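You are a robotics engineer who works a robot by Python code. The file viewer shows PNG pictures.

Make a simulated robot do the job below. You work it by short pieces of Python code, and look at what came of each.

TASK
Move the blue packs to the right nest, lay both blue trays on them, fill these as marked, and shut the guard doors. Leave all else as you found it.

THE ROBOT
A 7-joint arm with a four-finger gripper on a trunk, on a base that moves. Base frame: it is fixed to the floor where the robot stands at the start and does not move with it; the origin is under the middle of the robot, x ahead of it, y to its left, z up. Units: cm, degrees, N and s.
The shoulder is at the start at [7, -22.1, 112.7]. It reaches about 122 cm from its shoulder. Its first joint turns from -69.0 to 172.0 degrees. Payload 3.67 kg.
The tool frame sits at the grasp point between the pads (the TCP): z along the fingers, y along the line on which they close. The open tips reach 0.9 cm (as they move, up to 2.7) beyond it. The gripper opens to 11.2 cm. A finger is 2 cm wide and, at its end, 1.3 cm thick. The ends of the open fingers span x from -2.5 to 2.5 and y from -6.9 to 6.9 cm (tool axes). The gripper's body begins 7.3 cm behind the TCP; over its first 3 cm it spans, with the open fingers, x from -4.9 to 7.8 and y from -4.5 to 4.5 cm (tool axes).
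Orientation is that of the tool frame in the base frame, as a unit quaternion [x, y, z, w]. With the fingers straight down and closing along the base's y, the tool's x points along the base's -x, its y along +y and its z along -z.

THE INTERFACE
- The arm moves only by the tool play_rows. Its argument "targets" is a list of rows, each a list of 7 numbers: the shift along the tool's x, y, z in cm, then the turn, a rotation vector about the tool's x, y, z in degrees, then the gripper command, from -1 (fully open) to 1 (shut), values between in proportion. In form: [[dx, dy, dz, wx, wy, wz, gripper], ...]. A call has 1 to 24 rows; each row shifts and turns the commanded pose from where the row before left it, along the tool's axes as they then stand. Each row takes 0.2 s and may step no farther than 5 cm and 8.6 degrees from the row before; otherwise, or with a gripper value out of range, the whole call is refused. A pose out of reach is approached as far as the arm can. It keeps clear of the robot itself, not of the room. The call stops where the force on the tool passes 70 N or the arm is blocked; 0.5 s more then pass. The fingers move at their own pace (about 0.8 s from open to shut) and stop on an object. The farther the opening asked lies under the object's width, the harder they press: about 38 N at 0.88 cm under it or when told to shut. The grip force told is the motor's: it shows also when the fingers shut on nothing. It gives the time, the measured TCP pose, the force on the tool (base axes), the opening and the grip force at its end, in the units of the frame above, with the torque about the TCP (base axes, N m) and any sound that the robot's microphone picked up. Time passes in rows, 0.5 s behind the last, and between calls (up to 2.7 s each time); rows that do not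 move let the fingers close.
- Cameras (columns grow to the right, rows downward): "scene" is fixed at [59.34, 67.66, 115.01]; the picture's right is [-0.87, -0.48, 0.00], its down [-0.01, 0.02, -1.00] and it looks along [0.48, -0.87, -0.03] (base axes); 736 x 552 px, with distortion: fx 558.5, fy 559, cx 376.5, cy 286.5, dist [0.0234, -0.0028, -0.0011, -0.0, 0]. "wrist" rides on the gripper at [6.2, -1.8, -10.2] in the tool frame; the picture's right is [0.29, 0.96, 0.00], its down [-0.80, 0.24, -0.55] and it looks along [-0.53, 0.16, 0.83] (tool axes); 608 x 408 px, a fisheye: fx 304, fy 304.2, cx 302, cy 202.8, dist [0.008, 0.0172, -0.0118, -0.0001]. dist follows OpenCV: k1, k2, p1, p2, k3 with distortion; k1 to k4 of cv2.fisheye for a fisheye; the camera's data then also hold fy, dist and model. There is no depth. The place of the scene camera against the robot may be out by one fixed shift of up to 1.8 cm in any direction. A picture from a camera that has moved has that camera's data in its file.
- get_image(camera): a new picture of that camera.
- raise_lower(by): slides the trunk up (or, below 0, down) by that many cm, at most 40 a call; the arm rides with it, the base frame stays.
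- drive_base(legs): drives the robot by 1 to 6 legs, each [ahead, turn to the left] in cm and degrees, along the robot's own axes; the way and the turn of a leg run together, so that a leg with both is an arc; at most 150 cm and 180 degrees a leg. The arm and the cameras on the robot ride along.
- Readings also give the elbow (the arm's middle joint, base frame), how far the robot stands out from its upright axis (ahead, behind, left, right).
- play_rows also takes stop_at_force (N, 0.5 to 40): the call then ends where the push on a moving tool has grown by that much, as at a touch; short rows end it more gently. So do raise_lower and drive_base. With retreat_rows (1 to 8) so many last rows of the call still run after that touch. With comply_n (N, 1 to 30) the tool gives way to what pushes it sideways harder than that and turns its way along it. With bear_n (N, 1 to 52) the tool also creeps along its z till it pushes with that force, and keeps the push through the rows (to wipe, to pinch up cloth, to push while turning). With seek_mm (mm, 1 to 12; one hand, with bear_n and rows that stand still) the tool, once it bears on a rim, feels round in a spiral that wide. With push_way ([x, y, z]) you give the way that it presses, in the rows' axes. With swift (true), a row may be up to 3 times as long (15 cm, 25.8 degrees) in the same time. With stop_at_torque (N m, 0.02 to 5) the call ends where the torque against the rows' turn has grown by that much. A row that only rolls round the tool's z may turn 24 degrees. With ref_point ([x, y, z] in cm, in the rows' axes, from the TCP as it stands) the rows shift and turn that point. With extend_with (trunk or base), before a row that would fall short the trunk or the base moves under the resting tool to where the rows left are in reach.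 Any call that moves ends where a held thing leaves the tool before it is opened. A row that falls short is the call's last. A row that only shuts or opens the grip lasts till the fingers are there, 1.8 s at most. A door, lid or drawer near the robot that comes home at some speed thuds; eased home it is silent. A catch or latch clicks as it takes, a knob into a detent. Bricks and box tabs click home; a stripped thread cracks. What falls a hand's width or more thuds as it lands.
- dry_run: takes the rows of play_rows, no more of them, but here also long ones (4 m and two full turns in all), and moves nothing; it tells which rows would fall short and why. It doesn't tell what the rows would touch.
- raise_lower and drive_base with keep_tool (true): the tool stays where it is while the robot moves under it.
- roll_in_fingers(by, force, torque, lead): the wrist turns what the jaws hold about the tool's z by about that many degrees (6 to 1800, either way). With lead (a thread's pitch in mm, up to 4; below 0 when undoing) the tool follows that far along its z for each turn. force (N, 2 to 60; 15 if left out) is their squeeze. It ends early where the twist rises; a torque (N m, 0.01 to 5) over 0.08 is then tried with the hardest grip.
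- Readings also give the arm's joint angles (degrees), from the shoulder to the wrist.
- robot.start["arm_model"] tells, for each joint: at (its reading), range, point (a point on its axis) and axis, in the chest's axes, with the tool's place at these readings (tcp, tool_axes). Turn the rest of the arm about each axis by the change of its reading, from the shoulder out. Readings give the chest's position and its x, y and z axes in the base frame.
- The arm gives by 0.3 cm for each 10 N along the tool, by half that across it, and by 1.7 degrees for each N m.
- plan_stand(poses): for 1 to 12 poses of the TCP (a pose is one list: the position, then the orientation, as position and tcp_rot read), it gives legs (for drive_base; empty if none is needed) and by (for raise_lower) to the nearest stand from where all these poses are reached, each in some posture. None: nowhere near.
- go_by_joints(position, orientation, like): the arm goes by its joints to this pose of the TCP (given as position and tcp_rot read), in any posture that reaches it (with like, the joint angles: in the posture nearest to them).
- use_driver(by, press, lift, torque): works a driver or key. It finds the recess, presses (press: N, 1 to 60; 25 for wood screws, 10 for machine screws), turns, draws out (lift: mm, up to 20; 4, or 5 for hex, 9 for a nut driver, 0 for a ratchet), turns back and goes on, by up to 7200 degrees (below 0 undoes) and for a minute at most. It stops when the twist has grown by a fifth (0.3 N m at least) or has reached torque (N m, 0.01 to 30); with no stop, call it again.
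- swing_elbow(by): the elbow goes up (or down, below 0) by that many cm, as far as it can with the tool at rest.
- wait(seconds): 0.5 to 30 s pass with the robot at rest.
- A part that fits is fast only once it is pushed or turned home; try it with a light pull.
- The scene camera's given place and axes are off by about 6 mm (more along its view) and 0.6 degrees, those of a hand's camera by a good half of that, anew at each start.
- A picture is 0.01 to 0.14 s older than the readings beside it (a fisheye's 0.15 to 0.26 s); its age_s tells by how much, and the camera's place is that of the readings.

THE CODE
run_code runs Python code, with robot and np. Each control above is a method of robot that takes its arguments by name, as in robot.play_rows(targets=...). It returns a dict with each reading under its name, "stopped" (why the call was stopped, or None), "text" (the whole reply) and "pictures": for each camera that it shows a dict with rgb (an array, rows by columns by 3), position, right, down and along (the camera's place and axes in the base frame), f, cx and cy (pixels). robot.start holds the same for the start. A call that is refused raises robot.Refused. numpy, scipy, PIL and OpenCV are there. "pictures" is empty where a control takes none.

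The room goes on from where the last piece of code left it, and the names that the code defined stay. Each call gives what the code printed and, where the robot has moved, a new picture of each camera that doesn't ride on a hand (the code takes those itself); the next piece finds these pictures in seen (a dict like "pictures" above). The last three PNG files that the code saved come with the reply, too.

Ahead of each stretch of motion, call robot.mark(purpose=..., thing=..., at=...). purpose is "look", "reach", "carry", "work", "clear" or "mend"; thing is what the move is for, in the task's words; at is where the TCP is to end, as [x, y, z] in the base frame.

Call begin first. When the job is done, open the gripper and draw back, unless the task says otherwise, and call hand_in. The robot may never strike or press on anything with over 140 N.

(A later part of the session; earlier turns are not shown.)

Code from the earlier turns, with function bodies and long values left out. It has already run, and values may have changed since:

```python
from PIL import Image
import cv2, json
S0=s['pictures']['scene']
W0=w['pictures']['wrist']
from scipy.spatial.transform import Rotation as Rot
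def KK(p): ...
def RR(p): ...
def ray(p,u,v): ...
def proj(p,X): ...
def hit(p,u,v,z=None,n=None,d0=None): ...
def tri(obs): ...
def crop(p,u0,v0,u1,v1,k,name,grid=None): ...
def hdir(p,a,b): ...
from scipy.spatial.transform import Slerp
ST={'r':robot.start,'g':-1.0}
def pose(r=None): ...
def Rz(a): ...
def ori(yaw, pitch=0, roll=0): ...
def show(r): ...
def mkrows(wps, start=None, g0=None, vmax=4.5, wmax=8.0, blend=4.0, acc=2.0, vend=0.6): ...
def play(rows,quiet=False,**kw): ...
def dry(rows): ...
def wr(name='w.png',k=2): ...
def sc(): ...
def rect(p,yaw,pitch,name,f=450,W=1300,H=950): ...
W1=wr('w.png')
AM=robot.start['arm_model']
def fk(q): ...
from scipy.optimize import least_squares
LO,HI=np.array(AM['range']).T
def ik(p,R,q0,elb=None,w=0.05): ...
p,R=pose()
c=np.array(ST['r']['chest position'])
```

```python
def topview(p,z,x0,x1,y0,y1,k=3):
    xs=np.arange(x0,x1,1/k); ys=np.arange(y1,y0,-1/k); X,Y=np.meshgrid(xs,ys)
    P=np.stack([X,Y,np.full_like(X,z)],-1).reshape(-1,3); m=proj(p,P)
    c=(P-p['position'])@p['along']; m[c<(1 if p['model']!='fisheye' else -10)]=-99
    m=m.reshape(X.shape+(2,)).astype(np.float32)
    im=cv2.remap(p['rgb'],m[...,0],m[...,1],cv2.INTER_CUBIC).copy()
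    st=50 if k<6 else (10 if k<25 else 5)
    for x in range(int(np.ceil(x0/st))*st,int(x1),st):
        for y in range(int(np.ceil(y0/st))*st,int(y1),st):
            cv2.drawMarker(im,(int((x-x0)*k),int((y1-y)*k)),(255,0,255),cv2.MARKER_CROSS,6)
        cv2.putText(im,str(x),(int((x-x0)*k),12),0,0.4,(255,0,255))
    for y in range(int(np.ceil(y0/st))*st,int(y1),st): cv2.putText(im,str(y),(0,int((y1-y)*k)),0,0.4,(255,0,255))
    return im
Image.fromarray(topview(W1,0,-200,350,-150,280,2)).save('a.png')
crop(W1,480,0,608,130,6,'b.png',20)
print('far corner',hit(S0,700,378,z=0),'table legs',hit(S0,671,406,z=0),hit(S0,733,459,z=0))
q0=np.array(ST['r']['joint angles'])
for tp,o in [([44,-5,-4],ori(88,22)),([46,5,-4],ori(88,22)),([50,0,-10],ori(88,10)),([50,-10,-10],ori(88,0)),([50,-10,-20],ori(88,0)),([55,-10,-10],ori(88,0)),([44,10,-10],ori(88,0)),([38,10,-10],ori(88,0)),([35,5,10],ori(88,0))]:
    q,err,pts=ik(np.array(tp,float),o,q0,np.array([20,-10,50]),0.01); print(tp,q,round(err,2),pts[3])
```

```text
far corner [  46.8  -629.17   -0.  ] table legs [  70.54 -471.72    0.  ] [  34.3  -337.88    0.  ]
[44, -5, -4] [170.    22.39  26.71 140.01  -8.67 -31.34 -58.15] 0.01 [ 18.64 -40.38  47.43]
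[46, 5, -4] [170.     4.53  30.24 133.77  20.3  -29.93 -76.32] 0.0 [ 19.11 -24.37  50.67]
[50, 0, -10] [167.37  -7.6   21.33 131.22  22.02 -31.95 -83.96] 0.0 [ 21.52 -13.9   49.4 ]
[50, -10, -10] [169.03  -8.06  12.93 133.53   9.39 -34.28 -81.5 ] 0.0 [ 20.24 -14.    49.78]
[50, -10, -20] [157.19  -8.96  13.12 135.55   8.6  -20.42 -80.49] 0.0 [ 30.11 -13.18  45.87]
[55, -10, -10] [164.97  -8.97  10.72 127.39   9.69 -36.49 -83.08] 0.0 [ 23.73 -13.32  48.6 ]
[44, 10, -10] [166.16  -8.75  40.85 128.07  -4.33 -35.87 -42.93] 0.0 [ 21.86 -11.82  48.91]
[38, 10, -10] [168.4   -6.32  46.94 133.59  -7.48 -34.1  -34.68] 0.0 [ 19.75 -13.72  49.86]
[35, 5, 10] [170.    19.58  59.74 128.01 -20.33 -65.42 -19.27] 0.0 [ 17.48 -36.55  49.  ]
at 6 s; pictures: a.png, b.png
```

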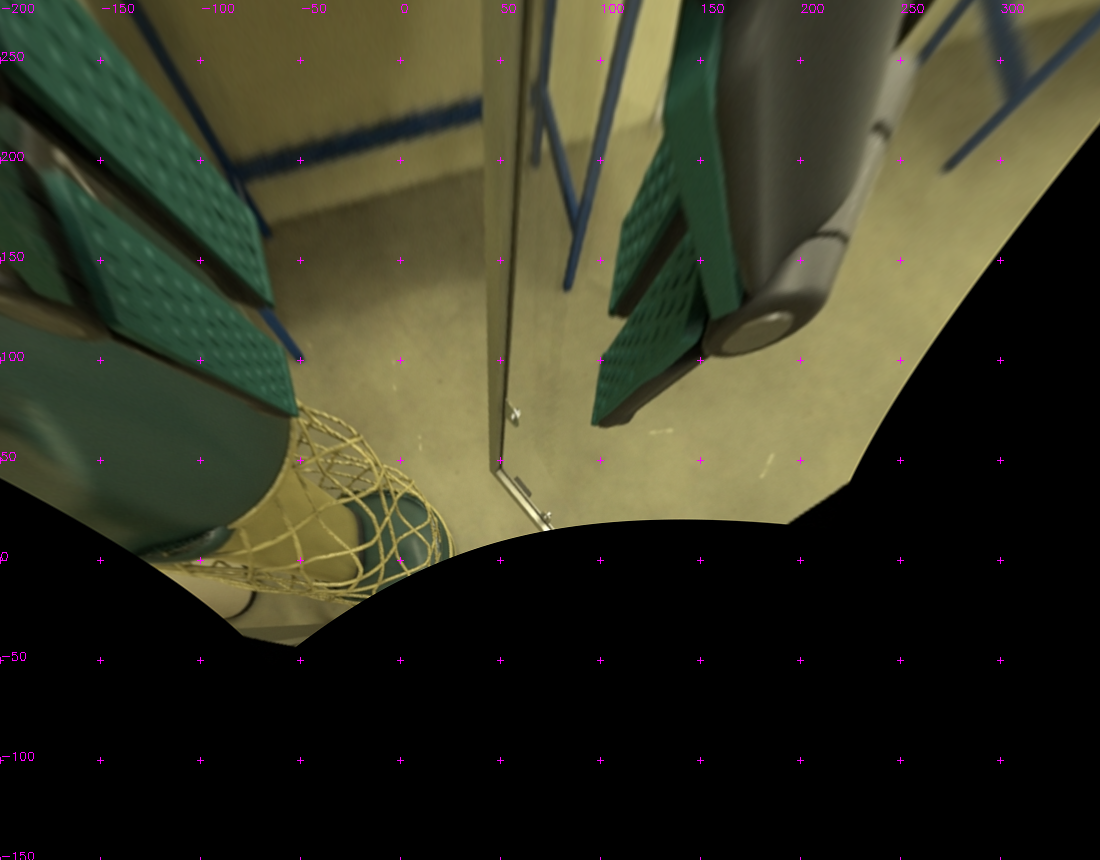

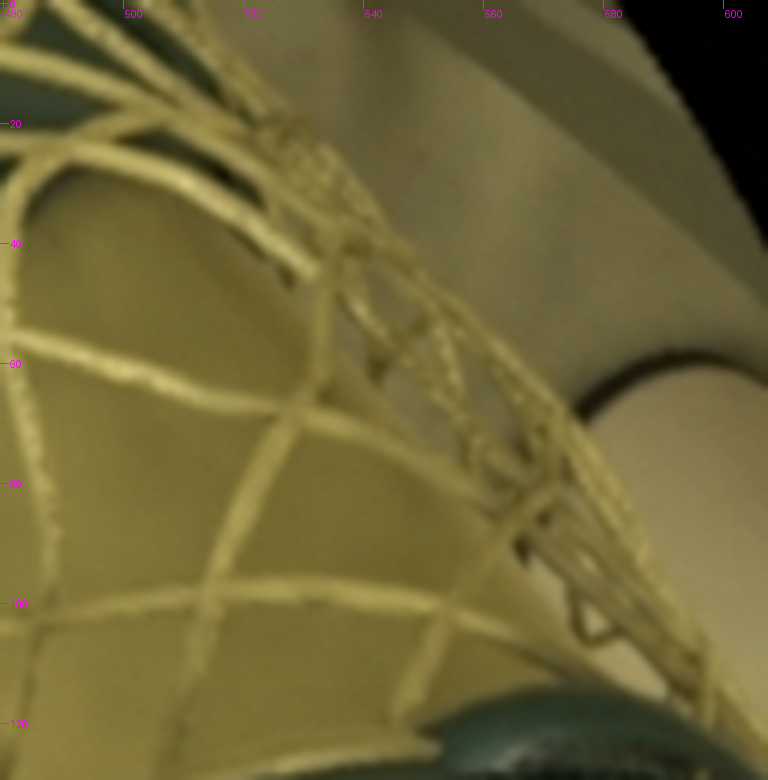

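```python
for tp,o in [([33,10,100],ori(88,0)),([30,18,100],ori(88,0)),([28,22,100],ori(88,0)),([30,18,92],ori(88,0)),([33,10,92],ori(88,0)),([30,18,100],ori(88,15)),([30,18,100],ori(45,15)),([33,12,85],ori(88,0))]:
    q,err,pts=ik(np.array(tp,float)-c,o,q0,np.array([20,-10,50]),0.01); print(tp,q,round(err,2),pts[3],pts[5])
    d=dry(mkrows([([38,-5,tp[2]+3],Slerp([0,1],Rot.concatenate([pose()[1],o]))(0.5),-1),(tp,o,-1)]))
```

```text
[33, 10, 100] [167.47  -6.76  52.12 138.58 -11.97 -28.92 -25.29] 0.0 [ 20.29 -13.11  49.61] [33.04  9.97  9.33]
9 would fall short: row 2, 3, 4, 5 (row 2: joint 4 at its end (1 is at the shoulder); short by 1.1 cm and 1.0 degrees; another posture of the arm reaches the last pose; with extend_with the robot looks for a place from which the rows are in reach)
[30, 18, 100] [164.71 -10.8   61.55 132.42 -16.   -31.84 -12.54] 0.0 [21.96 -9.19 48.25] [30.04 17.96  9.33]
11 would fall short: row 2, 3, 4, 5 (row 2: joint 4 at its end (1 is at the shoulder); short by 1.1 cm and 1.0 degrees; another posture of the arm reaches the last pose; with extend_with the robot looks for a place from which the rows are in reach)
[28, 22, 100] [163.7  -13.28  65.96 129.07 -17.53 -33.48  -6.95] 0.0 [22.39 -6.9  47.44] [28.04 21.96  9.33]
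12 would fall short: row 2, 3, 4, 5, 6 (row 2: joint 4 at its end (1 is at the shoulder); short by 1.1 cm and 1.0 degrees; another posture of the arm reaches the last pose; with extend_with the robot looks for a place from which the rows are in reach)
[30, 18, 92] [159.84 -18.68  58.81 133.61 -22.02 -21.72  -7.1 ] 0.0 [25.38 -2.47 44.67] [30.04 17.96  1.33]
12 would fall short: row 2, 3, 4, 5, 6, 7, 8 (row 2: joint 4 at its end (1 is at the shoulder); short by 1.3 cm and 1.0 degrees; another posture of the arm reaches the last pose; with extend_with the robot looks for a place from which the rows are in reach)
[33, 10, 92] [160.61 -14.6   49.77 139.87 -19.21 -17.59 -18.54] 0.0 [25.67 -6.29 46.04] [33.04  9.97  1.33]
10 would fall short: row 2, 3, 4, 5, 6, 7 (row 2: joint 4 at its end (1 is at the shoulder); short by 1.3 cm and 1.0 degrees; another posture of the arm reaches the last pose; with extend_with the robot looks for a place from which the rows are in reach)
[30, 18, 100] [164.81  -6.86  58.53 138.87  -7.12 -14.44 -24.07] 0.0 [ 22.24 -12.79  48.99] [29.84 12.24  8.57]
11 would fall short: row 2, 3, 4, 5, 6, 7, 8, 9 (row 2: joint 4 at its end (1 is at the shoulder); short by 1.3 cm and 0.0 degrees; another posture of the arm reaches the last pose; with extend_with the robot looks for a place from which the rows are in reach)
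[30, 18, 100] [168.45  -9.3   63.26 139.53 -41.   -16.39  56.17] 0.0 [ 18.75 -10.47  49.45] [25.98 13.91  8.57]
11 would fall short: row 2, 3, 4, 5, 6, 7, 8, 9, 10, 11 (row 2: joint 4 at its end (1 is at the shoulder); short by 2.4 cm and 4.0 degrees; another posture of the arm reaches the last pose; with extend_with the robot looks for a place from which the rows are in reach)
[33, 12, 85] [153.95 -22.94  48.13 137.43 -31.53 -10.23  -5.  ] 0.0 [29.73  0.68 41.01] [33.04 11.96 -5.67]
11 would fall short: row 2, 3, 4, 5, 6, 7, 8 (row 2: joint 4 at its end (1 is at the shoulder); short by 2.0 cm and 1.0 degrees; another posture of the arm reaches the last pose; with extend_with the robot looks for a place from which the rows are in reach)
at 6 s; pictures: scene
```

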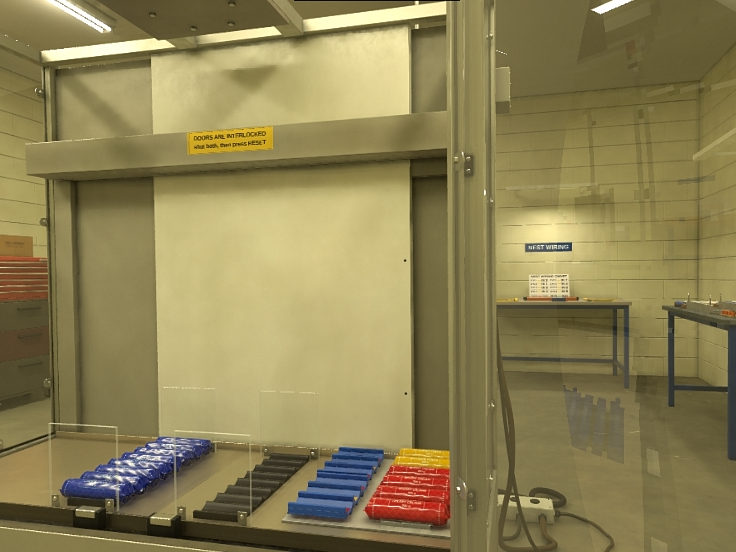

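```python
for end in ([28,18,104],[26,22,104],[30,14,104]):
    rows=mkrows([([42.5,-6,107],ori(88,5),-1),([35,6,106],ori(88,0),-1),(end,ori(88,0),-1)])
    d=dry(rows)
```

```text
11 every row is in reach
12 every row is in reach
10 every row is in reach
at 6 s; pictures: scene
```

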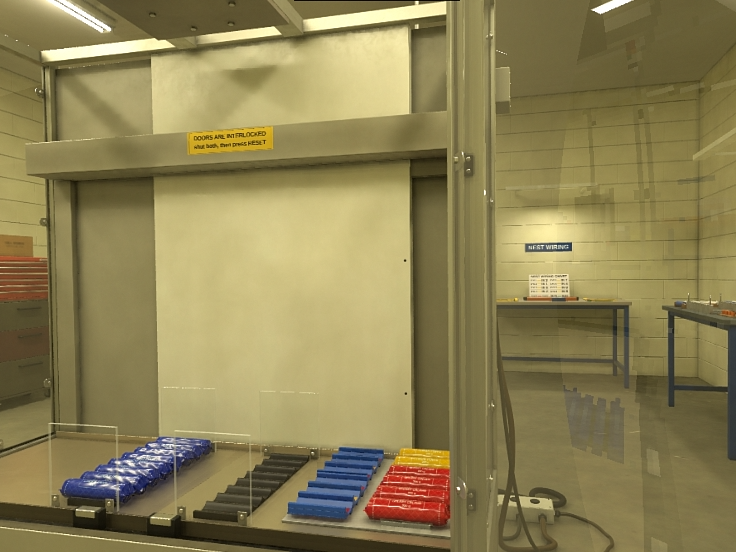

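```python
rows=mkrows([([41.5,-8,108],ori(88,4),-1),([31.5,5,108],ori(88,0),-1),([27,19,104],ori(88,0),-1)])
d=dry(rows)
if not d['would fall short']:
    robot.mark(purpose='reach',thing='blue packs (tuck the arm to pass the open door)',at=[27,19,104])
    r=play(rows)
    W2=wr('w.png')
```

```text
11 every row is in reach
Traceback (most recent call last):
  File "code10", line 4, in <module>
    if not d['would fall short']:
           ~^^^^^^^^^^^^^^^^^^^^
KeyError: 'would fall short'
at 6 s; pictures: scene
```

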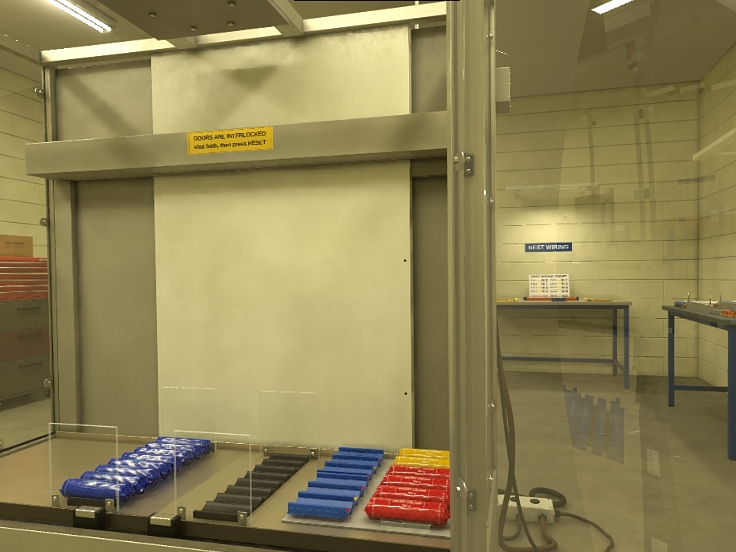

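```python
def ok(rows):
    d=robot.dry_run(targets=rows[:24])
    if 'would fall short' in d: print(len(rows),d['text']); return False
    return True
robot.mark(purpose='reach',thing='blue packs (tuck the arm to pass the open door)',at=[27,19,104])
r=play(rows)
W2=wr('w.png')
```

```text
t 8.2 stop None p [26.88, 19.05, 104.03] F [0.5, 0.6, -0.6] M [-0.01, 0.01, 0.03] gap 11.22 0.1 
   q [143.4, -0.1, 79.0, 131.6, -47.8, -51.5, 22.5] elb [38.3, -18.48, 154.19] base [0.03, 0.36, -0.2] out [47.8, 28.0, 30.0, 30.0] trunk [-57.5, 26.5]
   > joints allow a turn about the tool's z of: [180.0, -220.0]
at 8 s; pictures: scene, w.png
```

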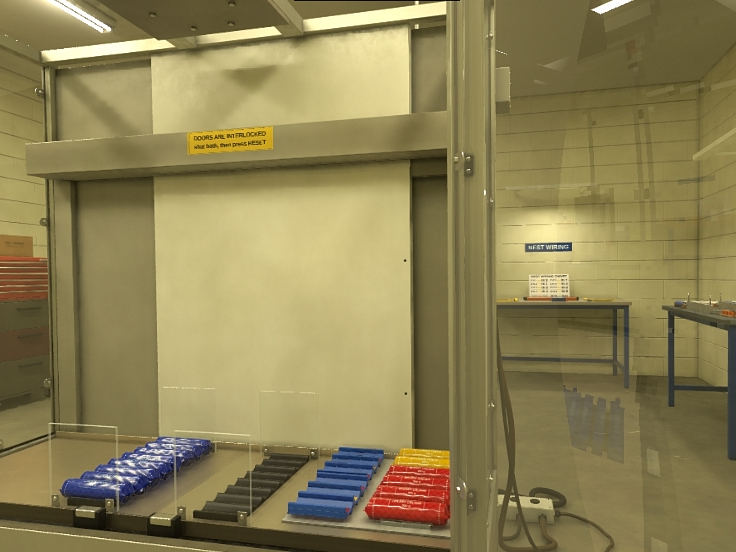

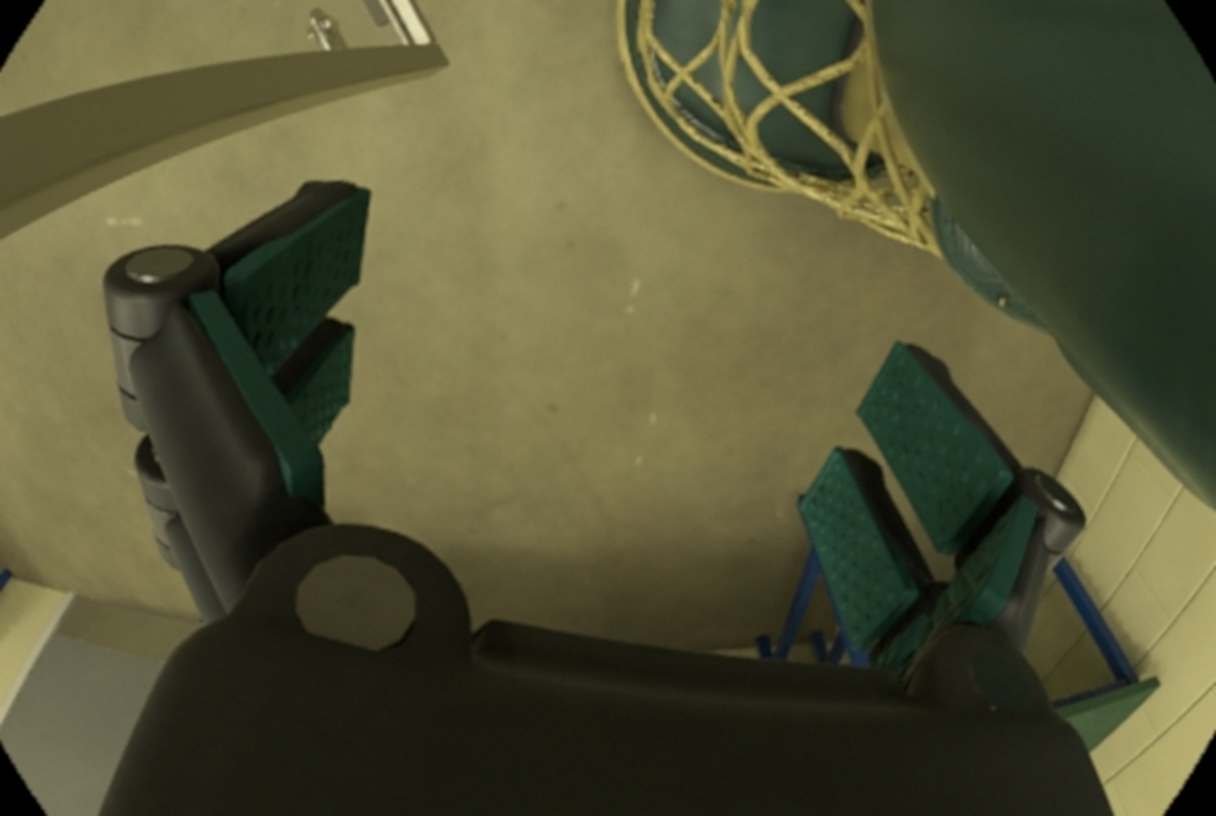

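```python
robot.mark(purpose='reach',thing='blue packs (elbow in to pass the open door)',at=[27,19,104])
r=robot.swing_elbow(by=7.5); ST['r']=r; show(r)
print('door corner',tri([(W0,487,34),(W1,290,76),(W2,220,28)]))
print(hit(W2,400,249,z=0),hit(W2,529,283,z=0),hit(W2,548,200,z=0),hit(W2,528,240,z=0))
Image.fromarray(topview(W2,0,-200,350,-150,280,2)).save('a.png')
```

```text
t 9.9 stop None p [27.07, 18.96, 104.15] F [0.7, -0.1, 0.8] M [-0.01, 0.04, 0.0] gap 11.22 0.0 
   q [161.3, -5.1, 69.5, 131.6, -24.5, -39.4, -0.1] elb [24.76, -13.92, 160.96] base [0.03, 0.36, -0.2] out [34.9, 28.0, 30.0, 30.0] trunk [-57.5, 26.5]
door corner (array([46.12, 18.22, 42.98]), [0.34, 0.17, 0.17])
[-49.69 102.17   0.  ] [-173.25  113.14    0.  ] [-128.76   48.76   -0.  ] [-135.46   77.93    0.  ]
at 10 s; pictures: scene, a.png
```

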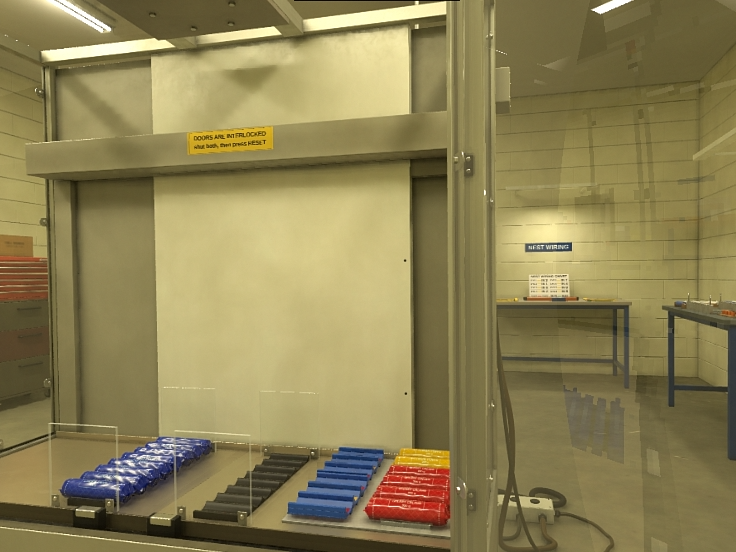

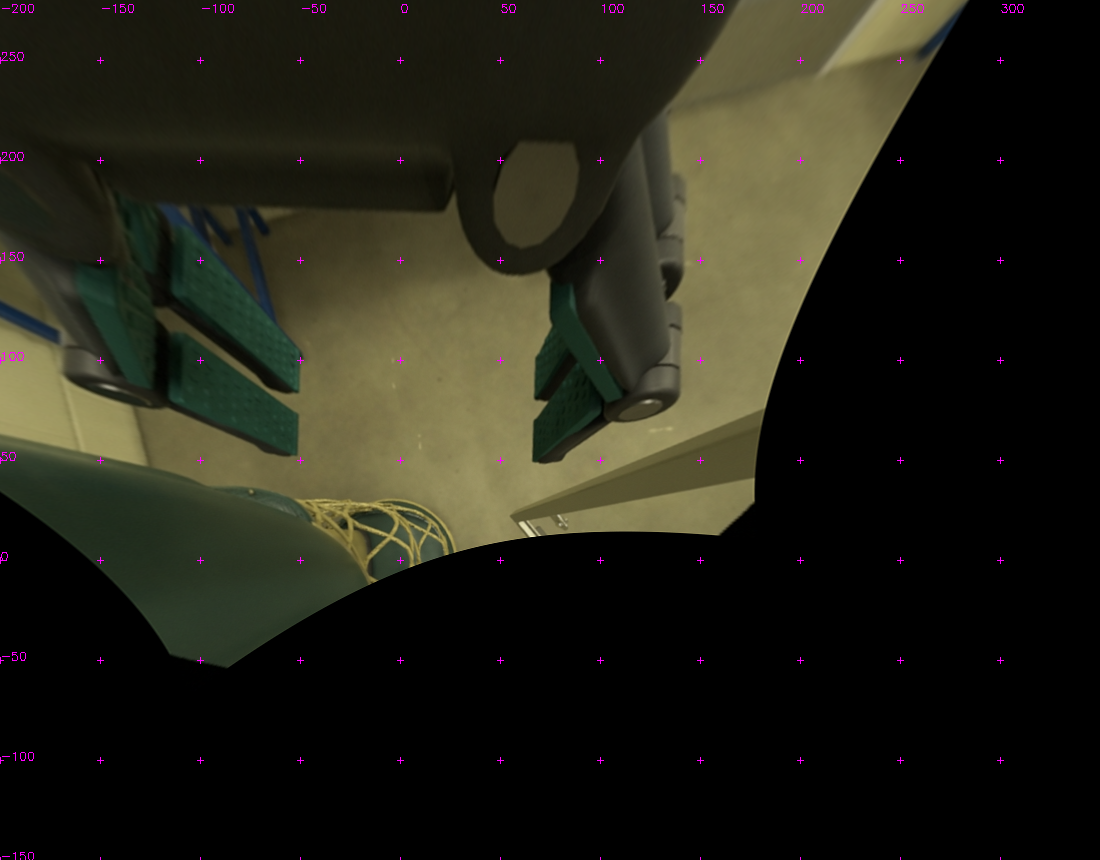

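```python
print('bracket',tri([(W0,203,262),(S0,242,517)]))
print('tray corner',tri([(W0,183,248),(S0,288,507)]))
print('hinge bottom', hit(W0,231,126,z=43))
print('hinge low',tri([(W0,206,141),(S0,471,501)]))
H0=np.array([103.,-51.,0]); TH=15.0
def toC(P): return Rz(-TH).apply(np.array(P,float)-H0)
def toB(P): return Rz(TH).apply(np.array(P,float))+H0
for z in (50,52,54):
    print(z,'Lfront',toC(hit(S0,95,489,z=z+3)),'Lback',toC(hit(S0,185,444,z=z+3)),'Rnest',toC(hit(S0,216,513,z=z)),toC(hit(S0,290,456,z=z)),'tray',toC(hit(S0,318,506,z=z+1)),toC(hit(S0,361,451,z=z+1)),'red',toC(hit(S0,408,510,z=z+3)),toC(hit(S0,430,455,z=z+3)))
crop(S0,180,430,460,540,5,'a.png',20)
crop(S0,30,410,230,540,6,'b.png',20)
```

```text
bracket (array([169.79, -53.17,  43.91]), [0.82, 0.82])
tray corner (array([161.12, -62.36,  45.76]), [0.01, 0.01])
hinge bottom [104.   -50.93  43.  ]
hinge low (array([102.11, -54.21,  62.36]), [0.09, 0.09])
50 Lfront [104.73  -8.77  53.  ] Lback [103.64 -51.49  53.  ] Rnest [66.56 -8.61 50.  ] [ 65.38 -56.54  50.  ] tray [ 40.59 -17.05  51.  ] [ 41.71 -64.8   51.  ] red [ 15.39 -15.88  53.  ] [ 16.29 -60.46  53.  ]
52 Lfront [100.98  -4.43  55.  ] Lback [ 99.93 -45.76  55.  ] Rnest [64.16 -4.47 52.  ] [ 63.02 -50.92  52.  ] tray [ 38.96 -12.58  53.  ] [ 40.05 -58.84  53.  ] red [ 14.53 -11.31  55.  ] [ 15.39 -54.45  55.  ]
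54 Lfront [97.24 -0.08 57.  ] Lback [ 96.22 -40.04  57.  ] Rnest [61.76 -0.33 54.  ] [ 60.65 -45.31  54.  ] tray [37.34 -8.12 55.  ] [ 38.39 -52.89  55.  ] red [13.66 -6.74 57.  ] [ 14.5  -48.44  57.  ]
at 10 s; pictures: a.png, b.png
```

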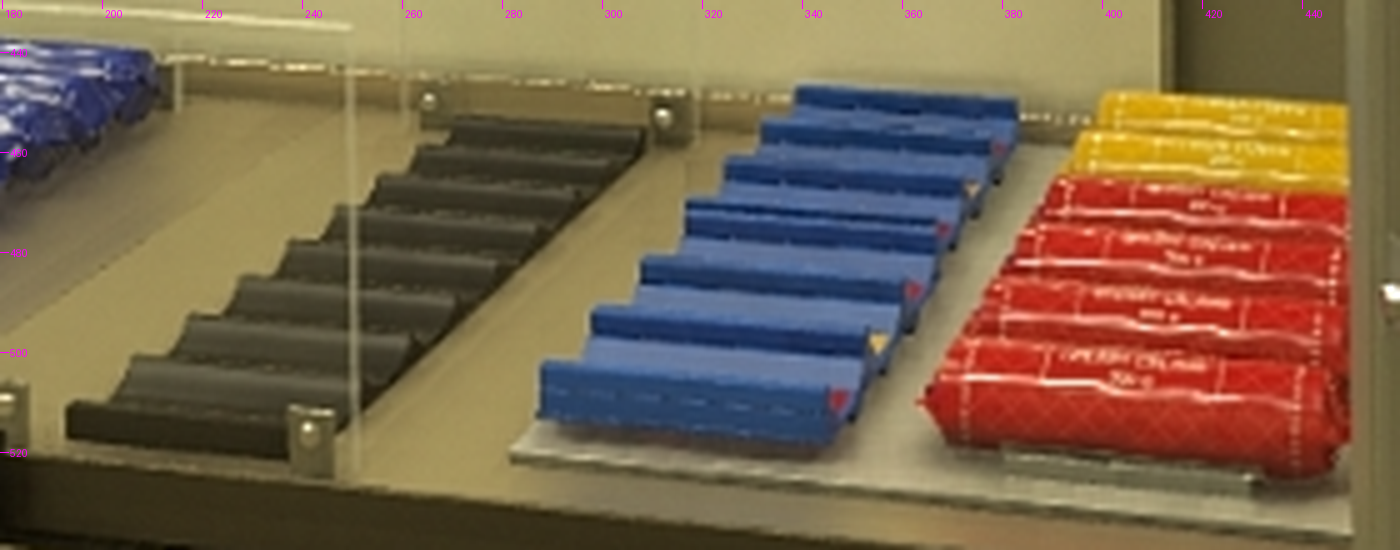

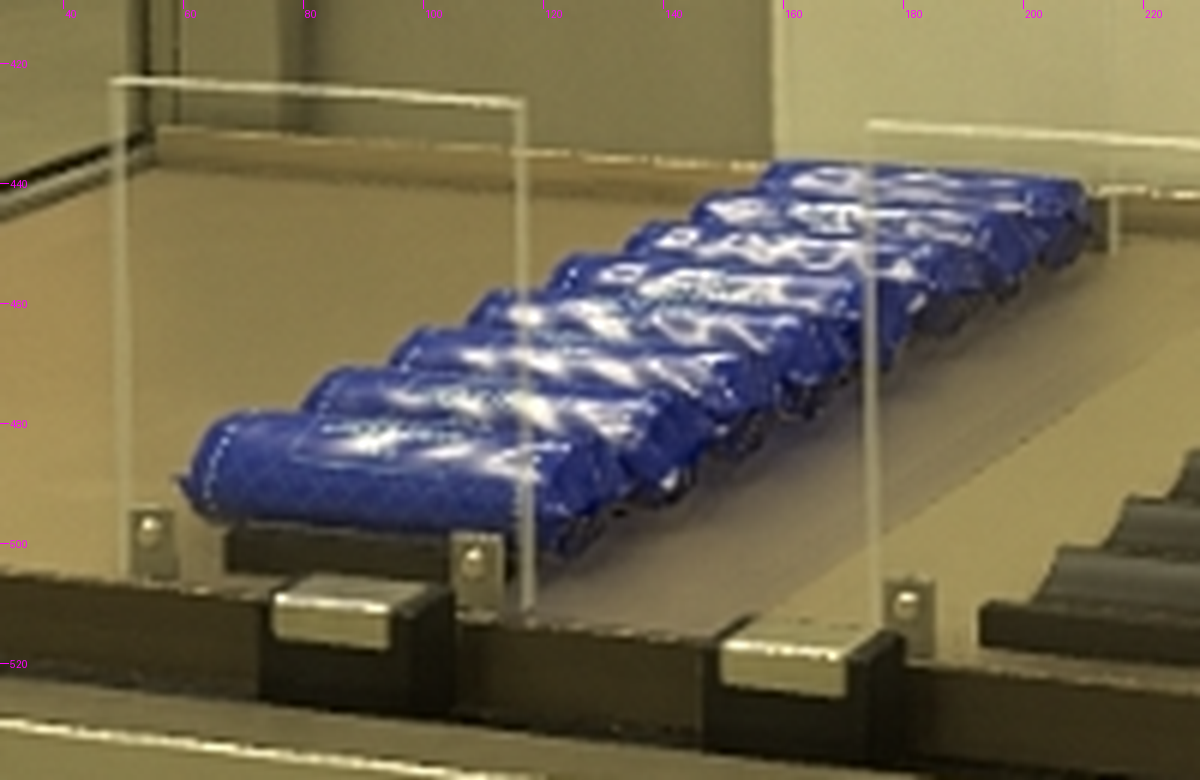

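```python
robot.mark(purpose='reach',thing='blue packs (drive round the open door)',at=[54,92,104])
r=robot.drive_base(legs=[[0,112],[84,-97]]); ST['r']=r; show(r)
W3=wr('w.png')
print(toC([*r['robot x, y, heading'][:2],0]))
```

```text
t 19.6 stop None p [54.18, 91.73, 104.04] F [0.7, 0.3, 0.3] M [0.02, -0.02, 0.0] gap 11.22 0.1 
   q [161.2, -5.1, 69.5, 131.6, -24.5, -39.5, -0.1] elb [60.5, 59.02, 161.12] base [33.37, 66.64, 15.0] out [34.8, 28.0, 30.0, 30.0] trunk [-57.6, 26.4]
   > cut short: leg 2
[-36.81 131.65   0.  ]
at 20 s; pictures: scene, w.png
```

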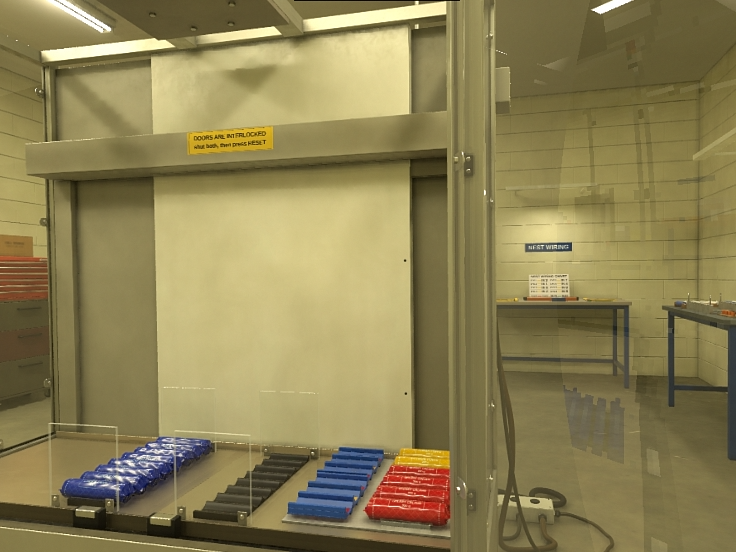

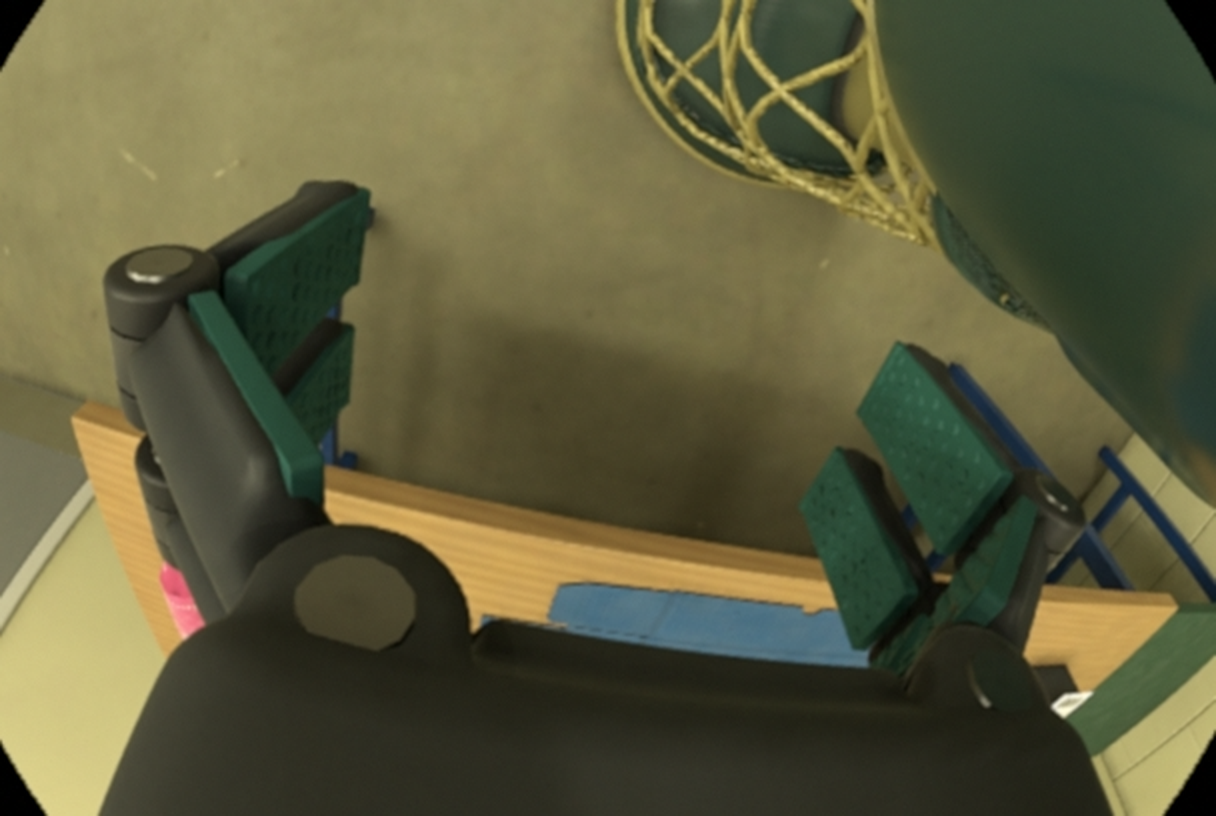

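```python
robot.mark(purpose='reach',thing='blue packs (drive to the cell)',at=[169,51,104])
r=robot.drive_base(legs=[[71,-45],[38,0]]); ST['r']=r; show(r)
W4=wr('w.png')
print(toC([*r['robot x, y, heading'][:2],0]))
```

```text
t 25.6 stop None p [168.1, 40.21, 104.05] F [-0.6, 0.5, 1.3] M [0.04, -0.04, 0.0] gap 11.22 0.0 
   q [161.2, -5.1, 69.5, 131.6, -24.5, -39.5, -0.1] elb [149.36, 12.64, 161.05] base [135.28, 37.76, -31.1] out [34.7, 28.0, 30.0, 30.0] trunk [-57.6, 26.4]
[54.15 77.38  0.  ]
at 26 s; pictures: scene, w.png
```

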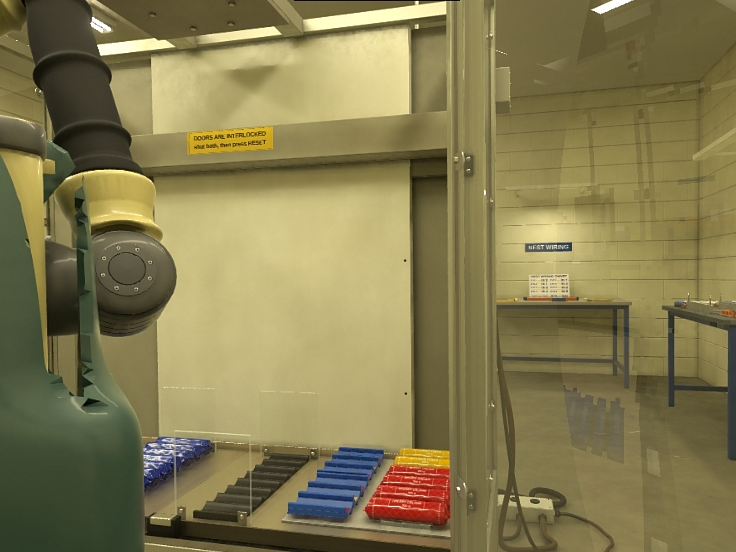

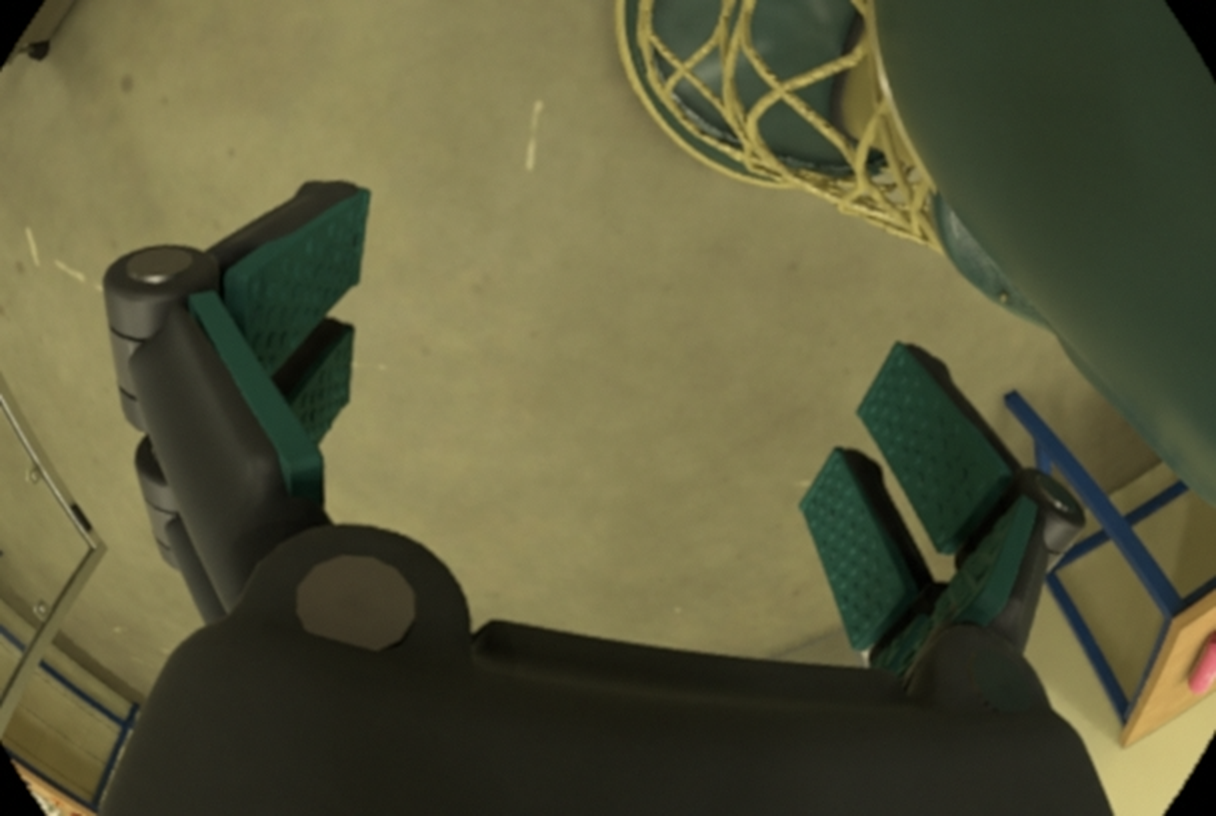

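```python
print('left door end',toC(hit(W4,52,273,z=43)),toC(hit(W4,0,197,z=43)))
def campose(p,R):
    P0,R0=np.array(robot.start['position']),Rot.from_quat(robot.start['tcp_rot'])
    D=R*R0.inv(); c=dict(W0); c['position']=np.array(p)+D.apply(W0['position']-P0)
    for k in ('right','down','along'): c[k]=D.apply(W0[k])
    return c
PT={'L0':[112,-18,49],'L7':[111,-63,49],'R0':[71,-18,46],'R7':[70,-66,46],'T0':[44,-25,46],'T5':[44,-72,46],'red0':[17,-24,49],'yel':[17,-70,49]}
for tp,o in [([62,8,100],ori(15,0,-38)),([62,5,100],ori(15,-15,-38)),([60,5,100],ori(0,-15,-35))]:
    c=campose(toB(tp),o); print(tp,{k:proj(c,toB(v))[0].round().tolist() for k,v in PT.items()})
    print(ok(mkrows([(toB([84,45,104]),Slerp([0,1],Rot.concatenate([pose()[1],o]))(0.3),-1),(toB(tp),o,-1)])))
print(toC(pose()[0]))
```

```text
left door end [227.49  80.62  43.  ] [212.79  40.    43.  ]
[62, 8, 100] {'L0': [288.0, 242.0], 'L7': [197.0, 166.0], 'R0': [343.0, 106.0], 'R7': [219.0, 50.0], 'T0': [356.0, -10.0], 'T5': [227.0, -30.0], 'red0': [390.0, -112.0], 'yel': [249.0, -107.0]}
17 would fall short: row 10, 11, 12 (row 10: joint 4 at its end (1 is at the shoulder); short by 1.1 cm and 1.0 degrees; another posture of the arm reaches the last pose; with extend_with the robot looks for a place from which the rows are in reach)
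False
[62, 5, 100] {'L0': [253.0, 297.0], 'L7': [166.0, 207.0], 'R0': [325.0, 166.0], 'R7': [206.0, 93.0], 'T0': [352.0, 53.0], 'T5': [228.0, 15.0], 'red0': [399.0, -42.0], 'yel': [264.0, -58.0]}
True
[60, 5, 100] {'L0': [276.0, 342.0], 'L7': [169.0, 275.0], 'R0': [312.0, 197.0], 'R7': [181.0, 155.0], 'T0': [310.0, 82.0], 'T5': [183.0, 74.0], 'red0': [330.0, -21.0], 'yel': [200.0, -4.0]}
True
[ 86.49  71.25 104.05]
at 26 s; pictures: scene
```

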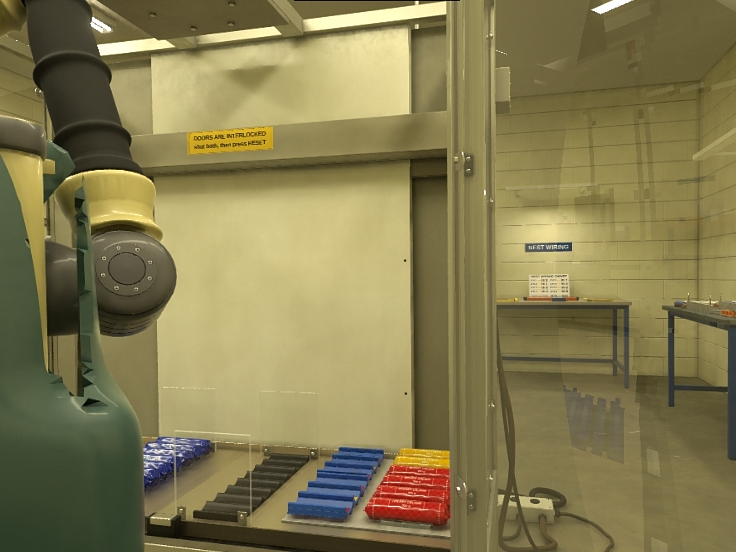

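```python
tp=[66,-3,95]; o=ori(15,-12,-36)
c=campose(toB(tp),o); print(tp,{k:proj(c,toB(v))[0].round().tolist() for k,v in PT.items()})
rows=mkrows([(toB([85,42,103]),Slerp([0,1],Rot.concatenate([pose()[1],o]))(0.25),-1),(toB(tp),o,-1)],blend=12)
if ok(rows):
    robot.mark(purpose='reach',thing='blue packs',at=toB(tp).tolist())
    r=play(rows); W5=wr('w.png'); rect(W5,-50,-50,'a.png',f=520)
```

```text
[66, -3, 95] {'L0': [273.0, 301.0], 'L7': [169.0, 204.0], 'R0': [352.0, 153.0], 'R7': [209.0, 76.0], 'T0': [378.0, 25.0], 'T5': [230.0, -10.0], 'red0': [425.0, -77.0], 'yel': [267.0, -90.0]}
t 30.7 stop None p [167.53, -36.82, 94.86] F [0.3, 0.4, -0.6] M [0.01, -0.01, -0.03] gap 11.22 0.0 
   q [148.5, 8.0, -11.8, 123.6, -98.7, -26.9, 28.6] elb [151.38, -7.26, 154.98] base [135.28, 37.76, -31.1] out [72.5, 28.0, 30.0, 52.6] trunk [-57.6, 26.4]
   > joints allow a turn about the tool's z of: [150.0, -240.0]
at 31 s; pictures: scene, w.png, a.png
```

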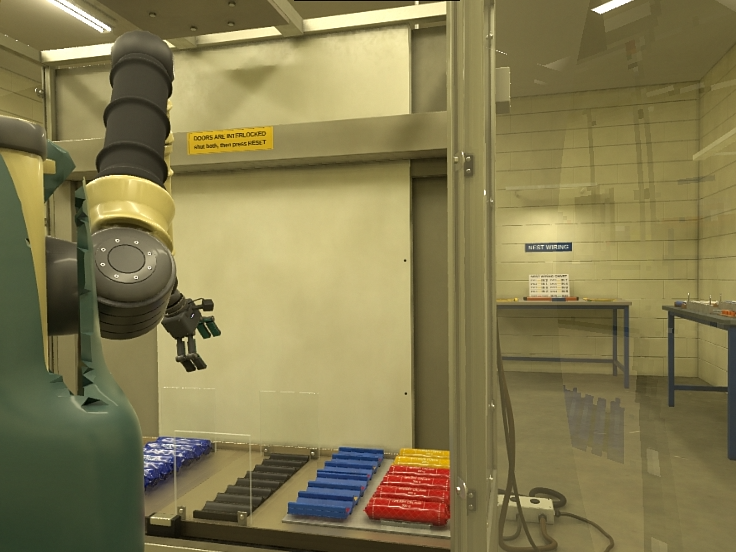

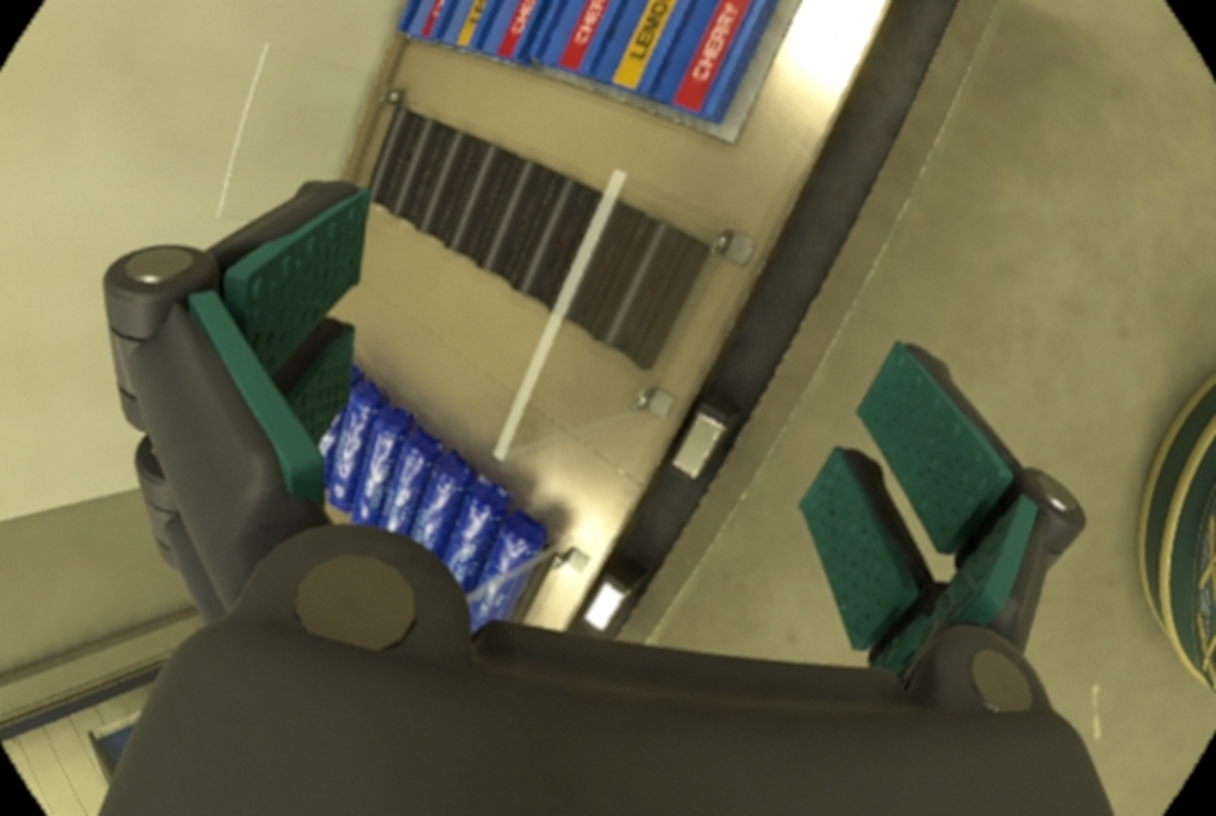

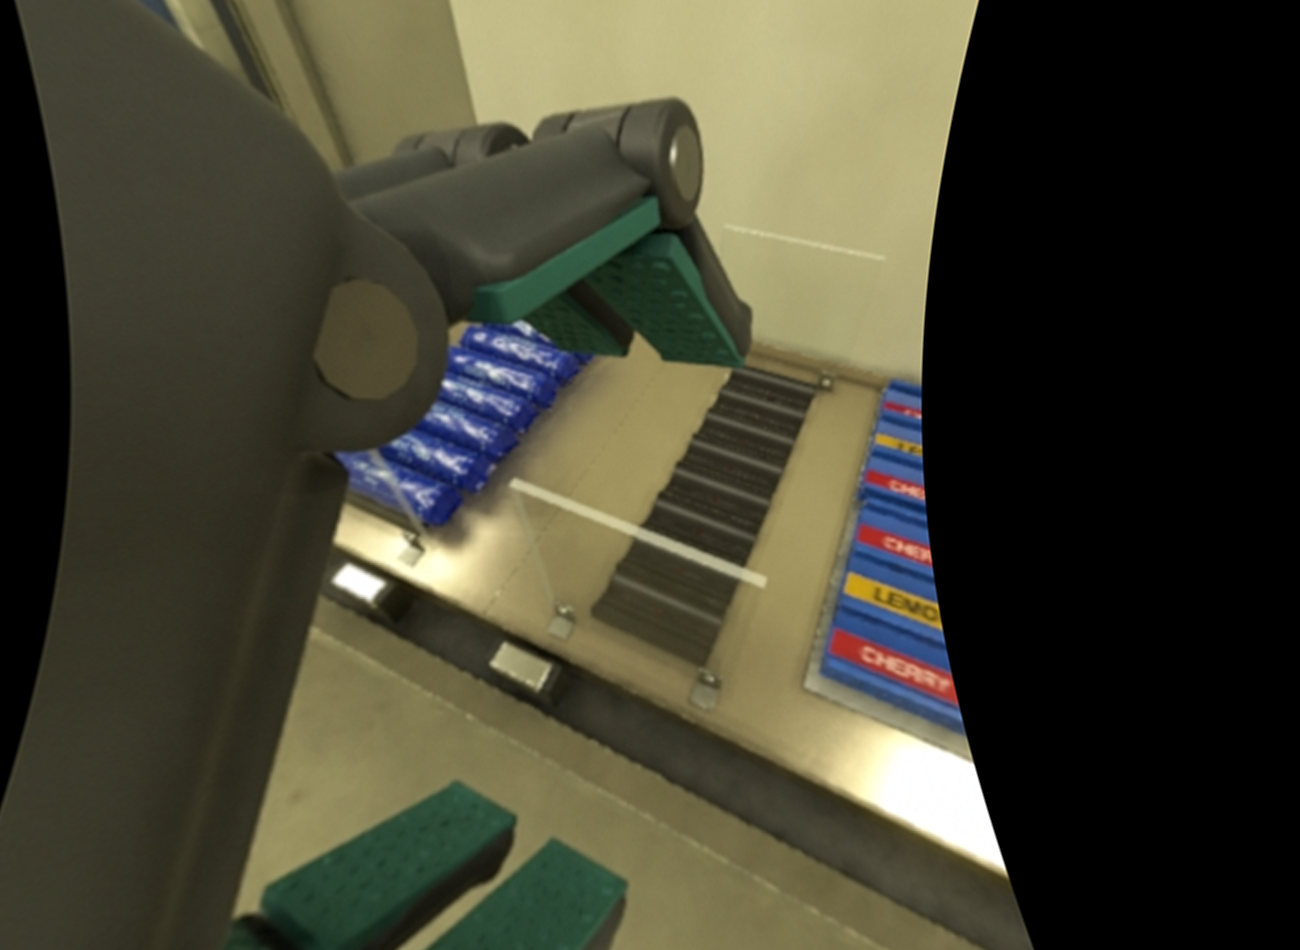

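```python
crop(W5,230,40,400,250,6,'a.png',10)
crop(W5,95,0,275,150,7,'b.png',10)
crop(S0,150,375,340,535,7,'c.png',10)
```

```text
at 31 s; pictures: a.png, b.png, c.png
```

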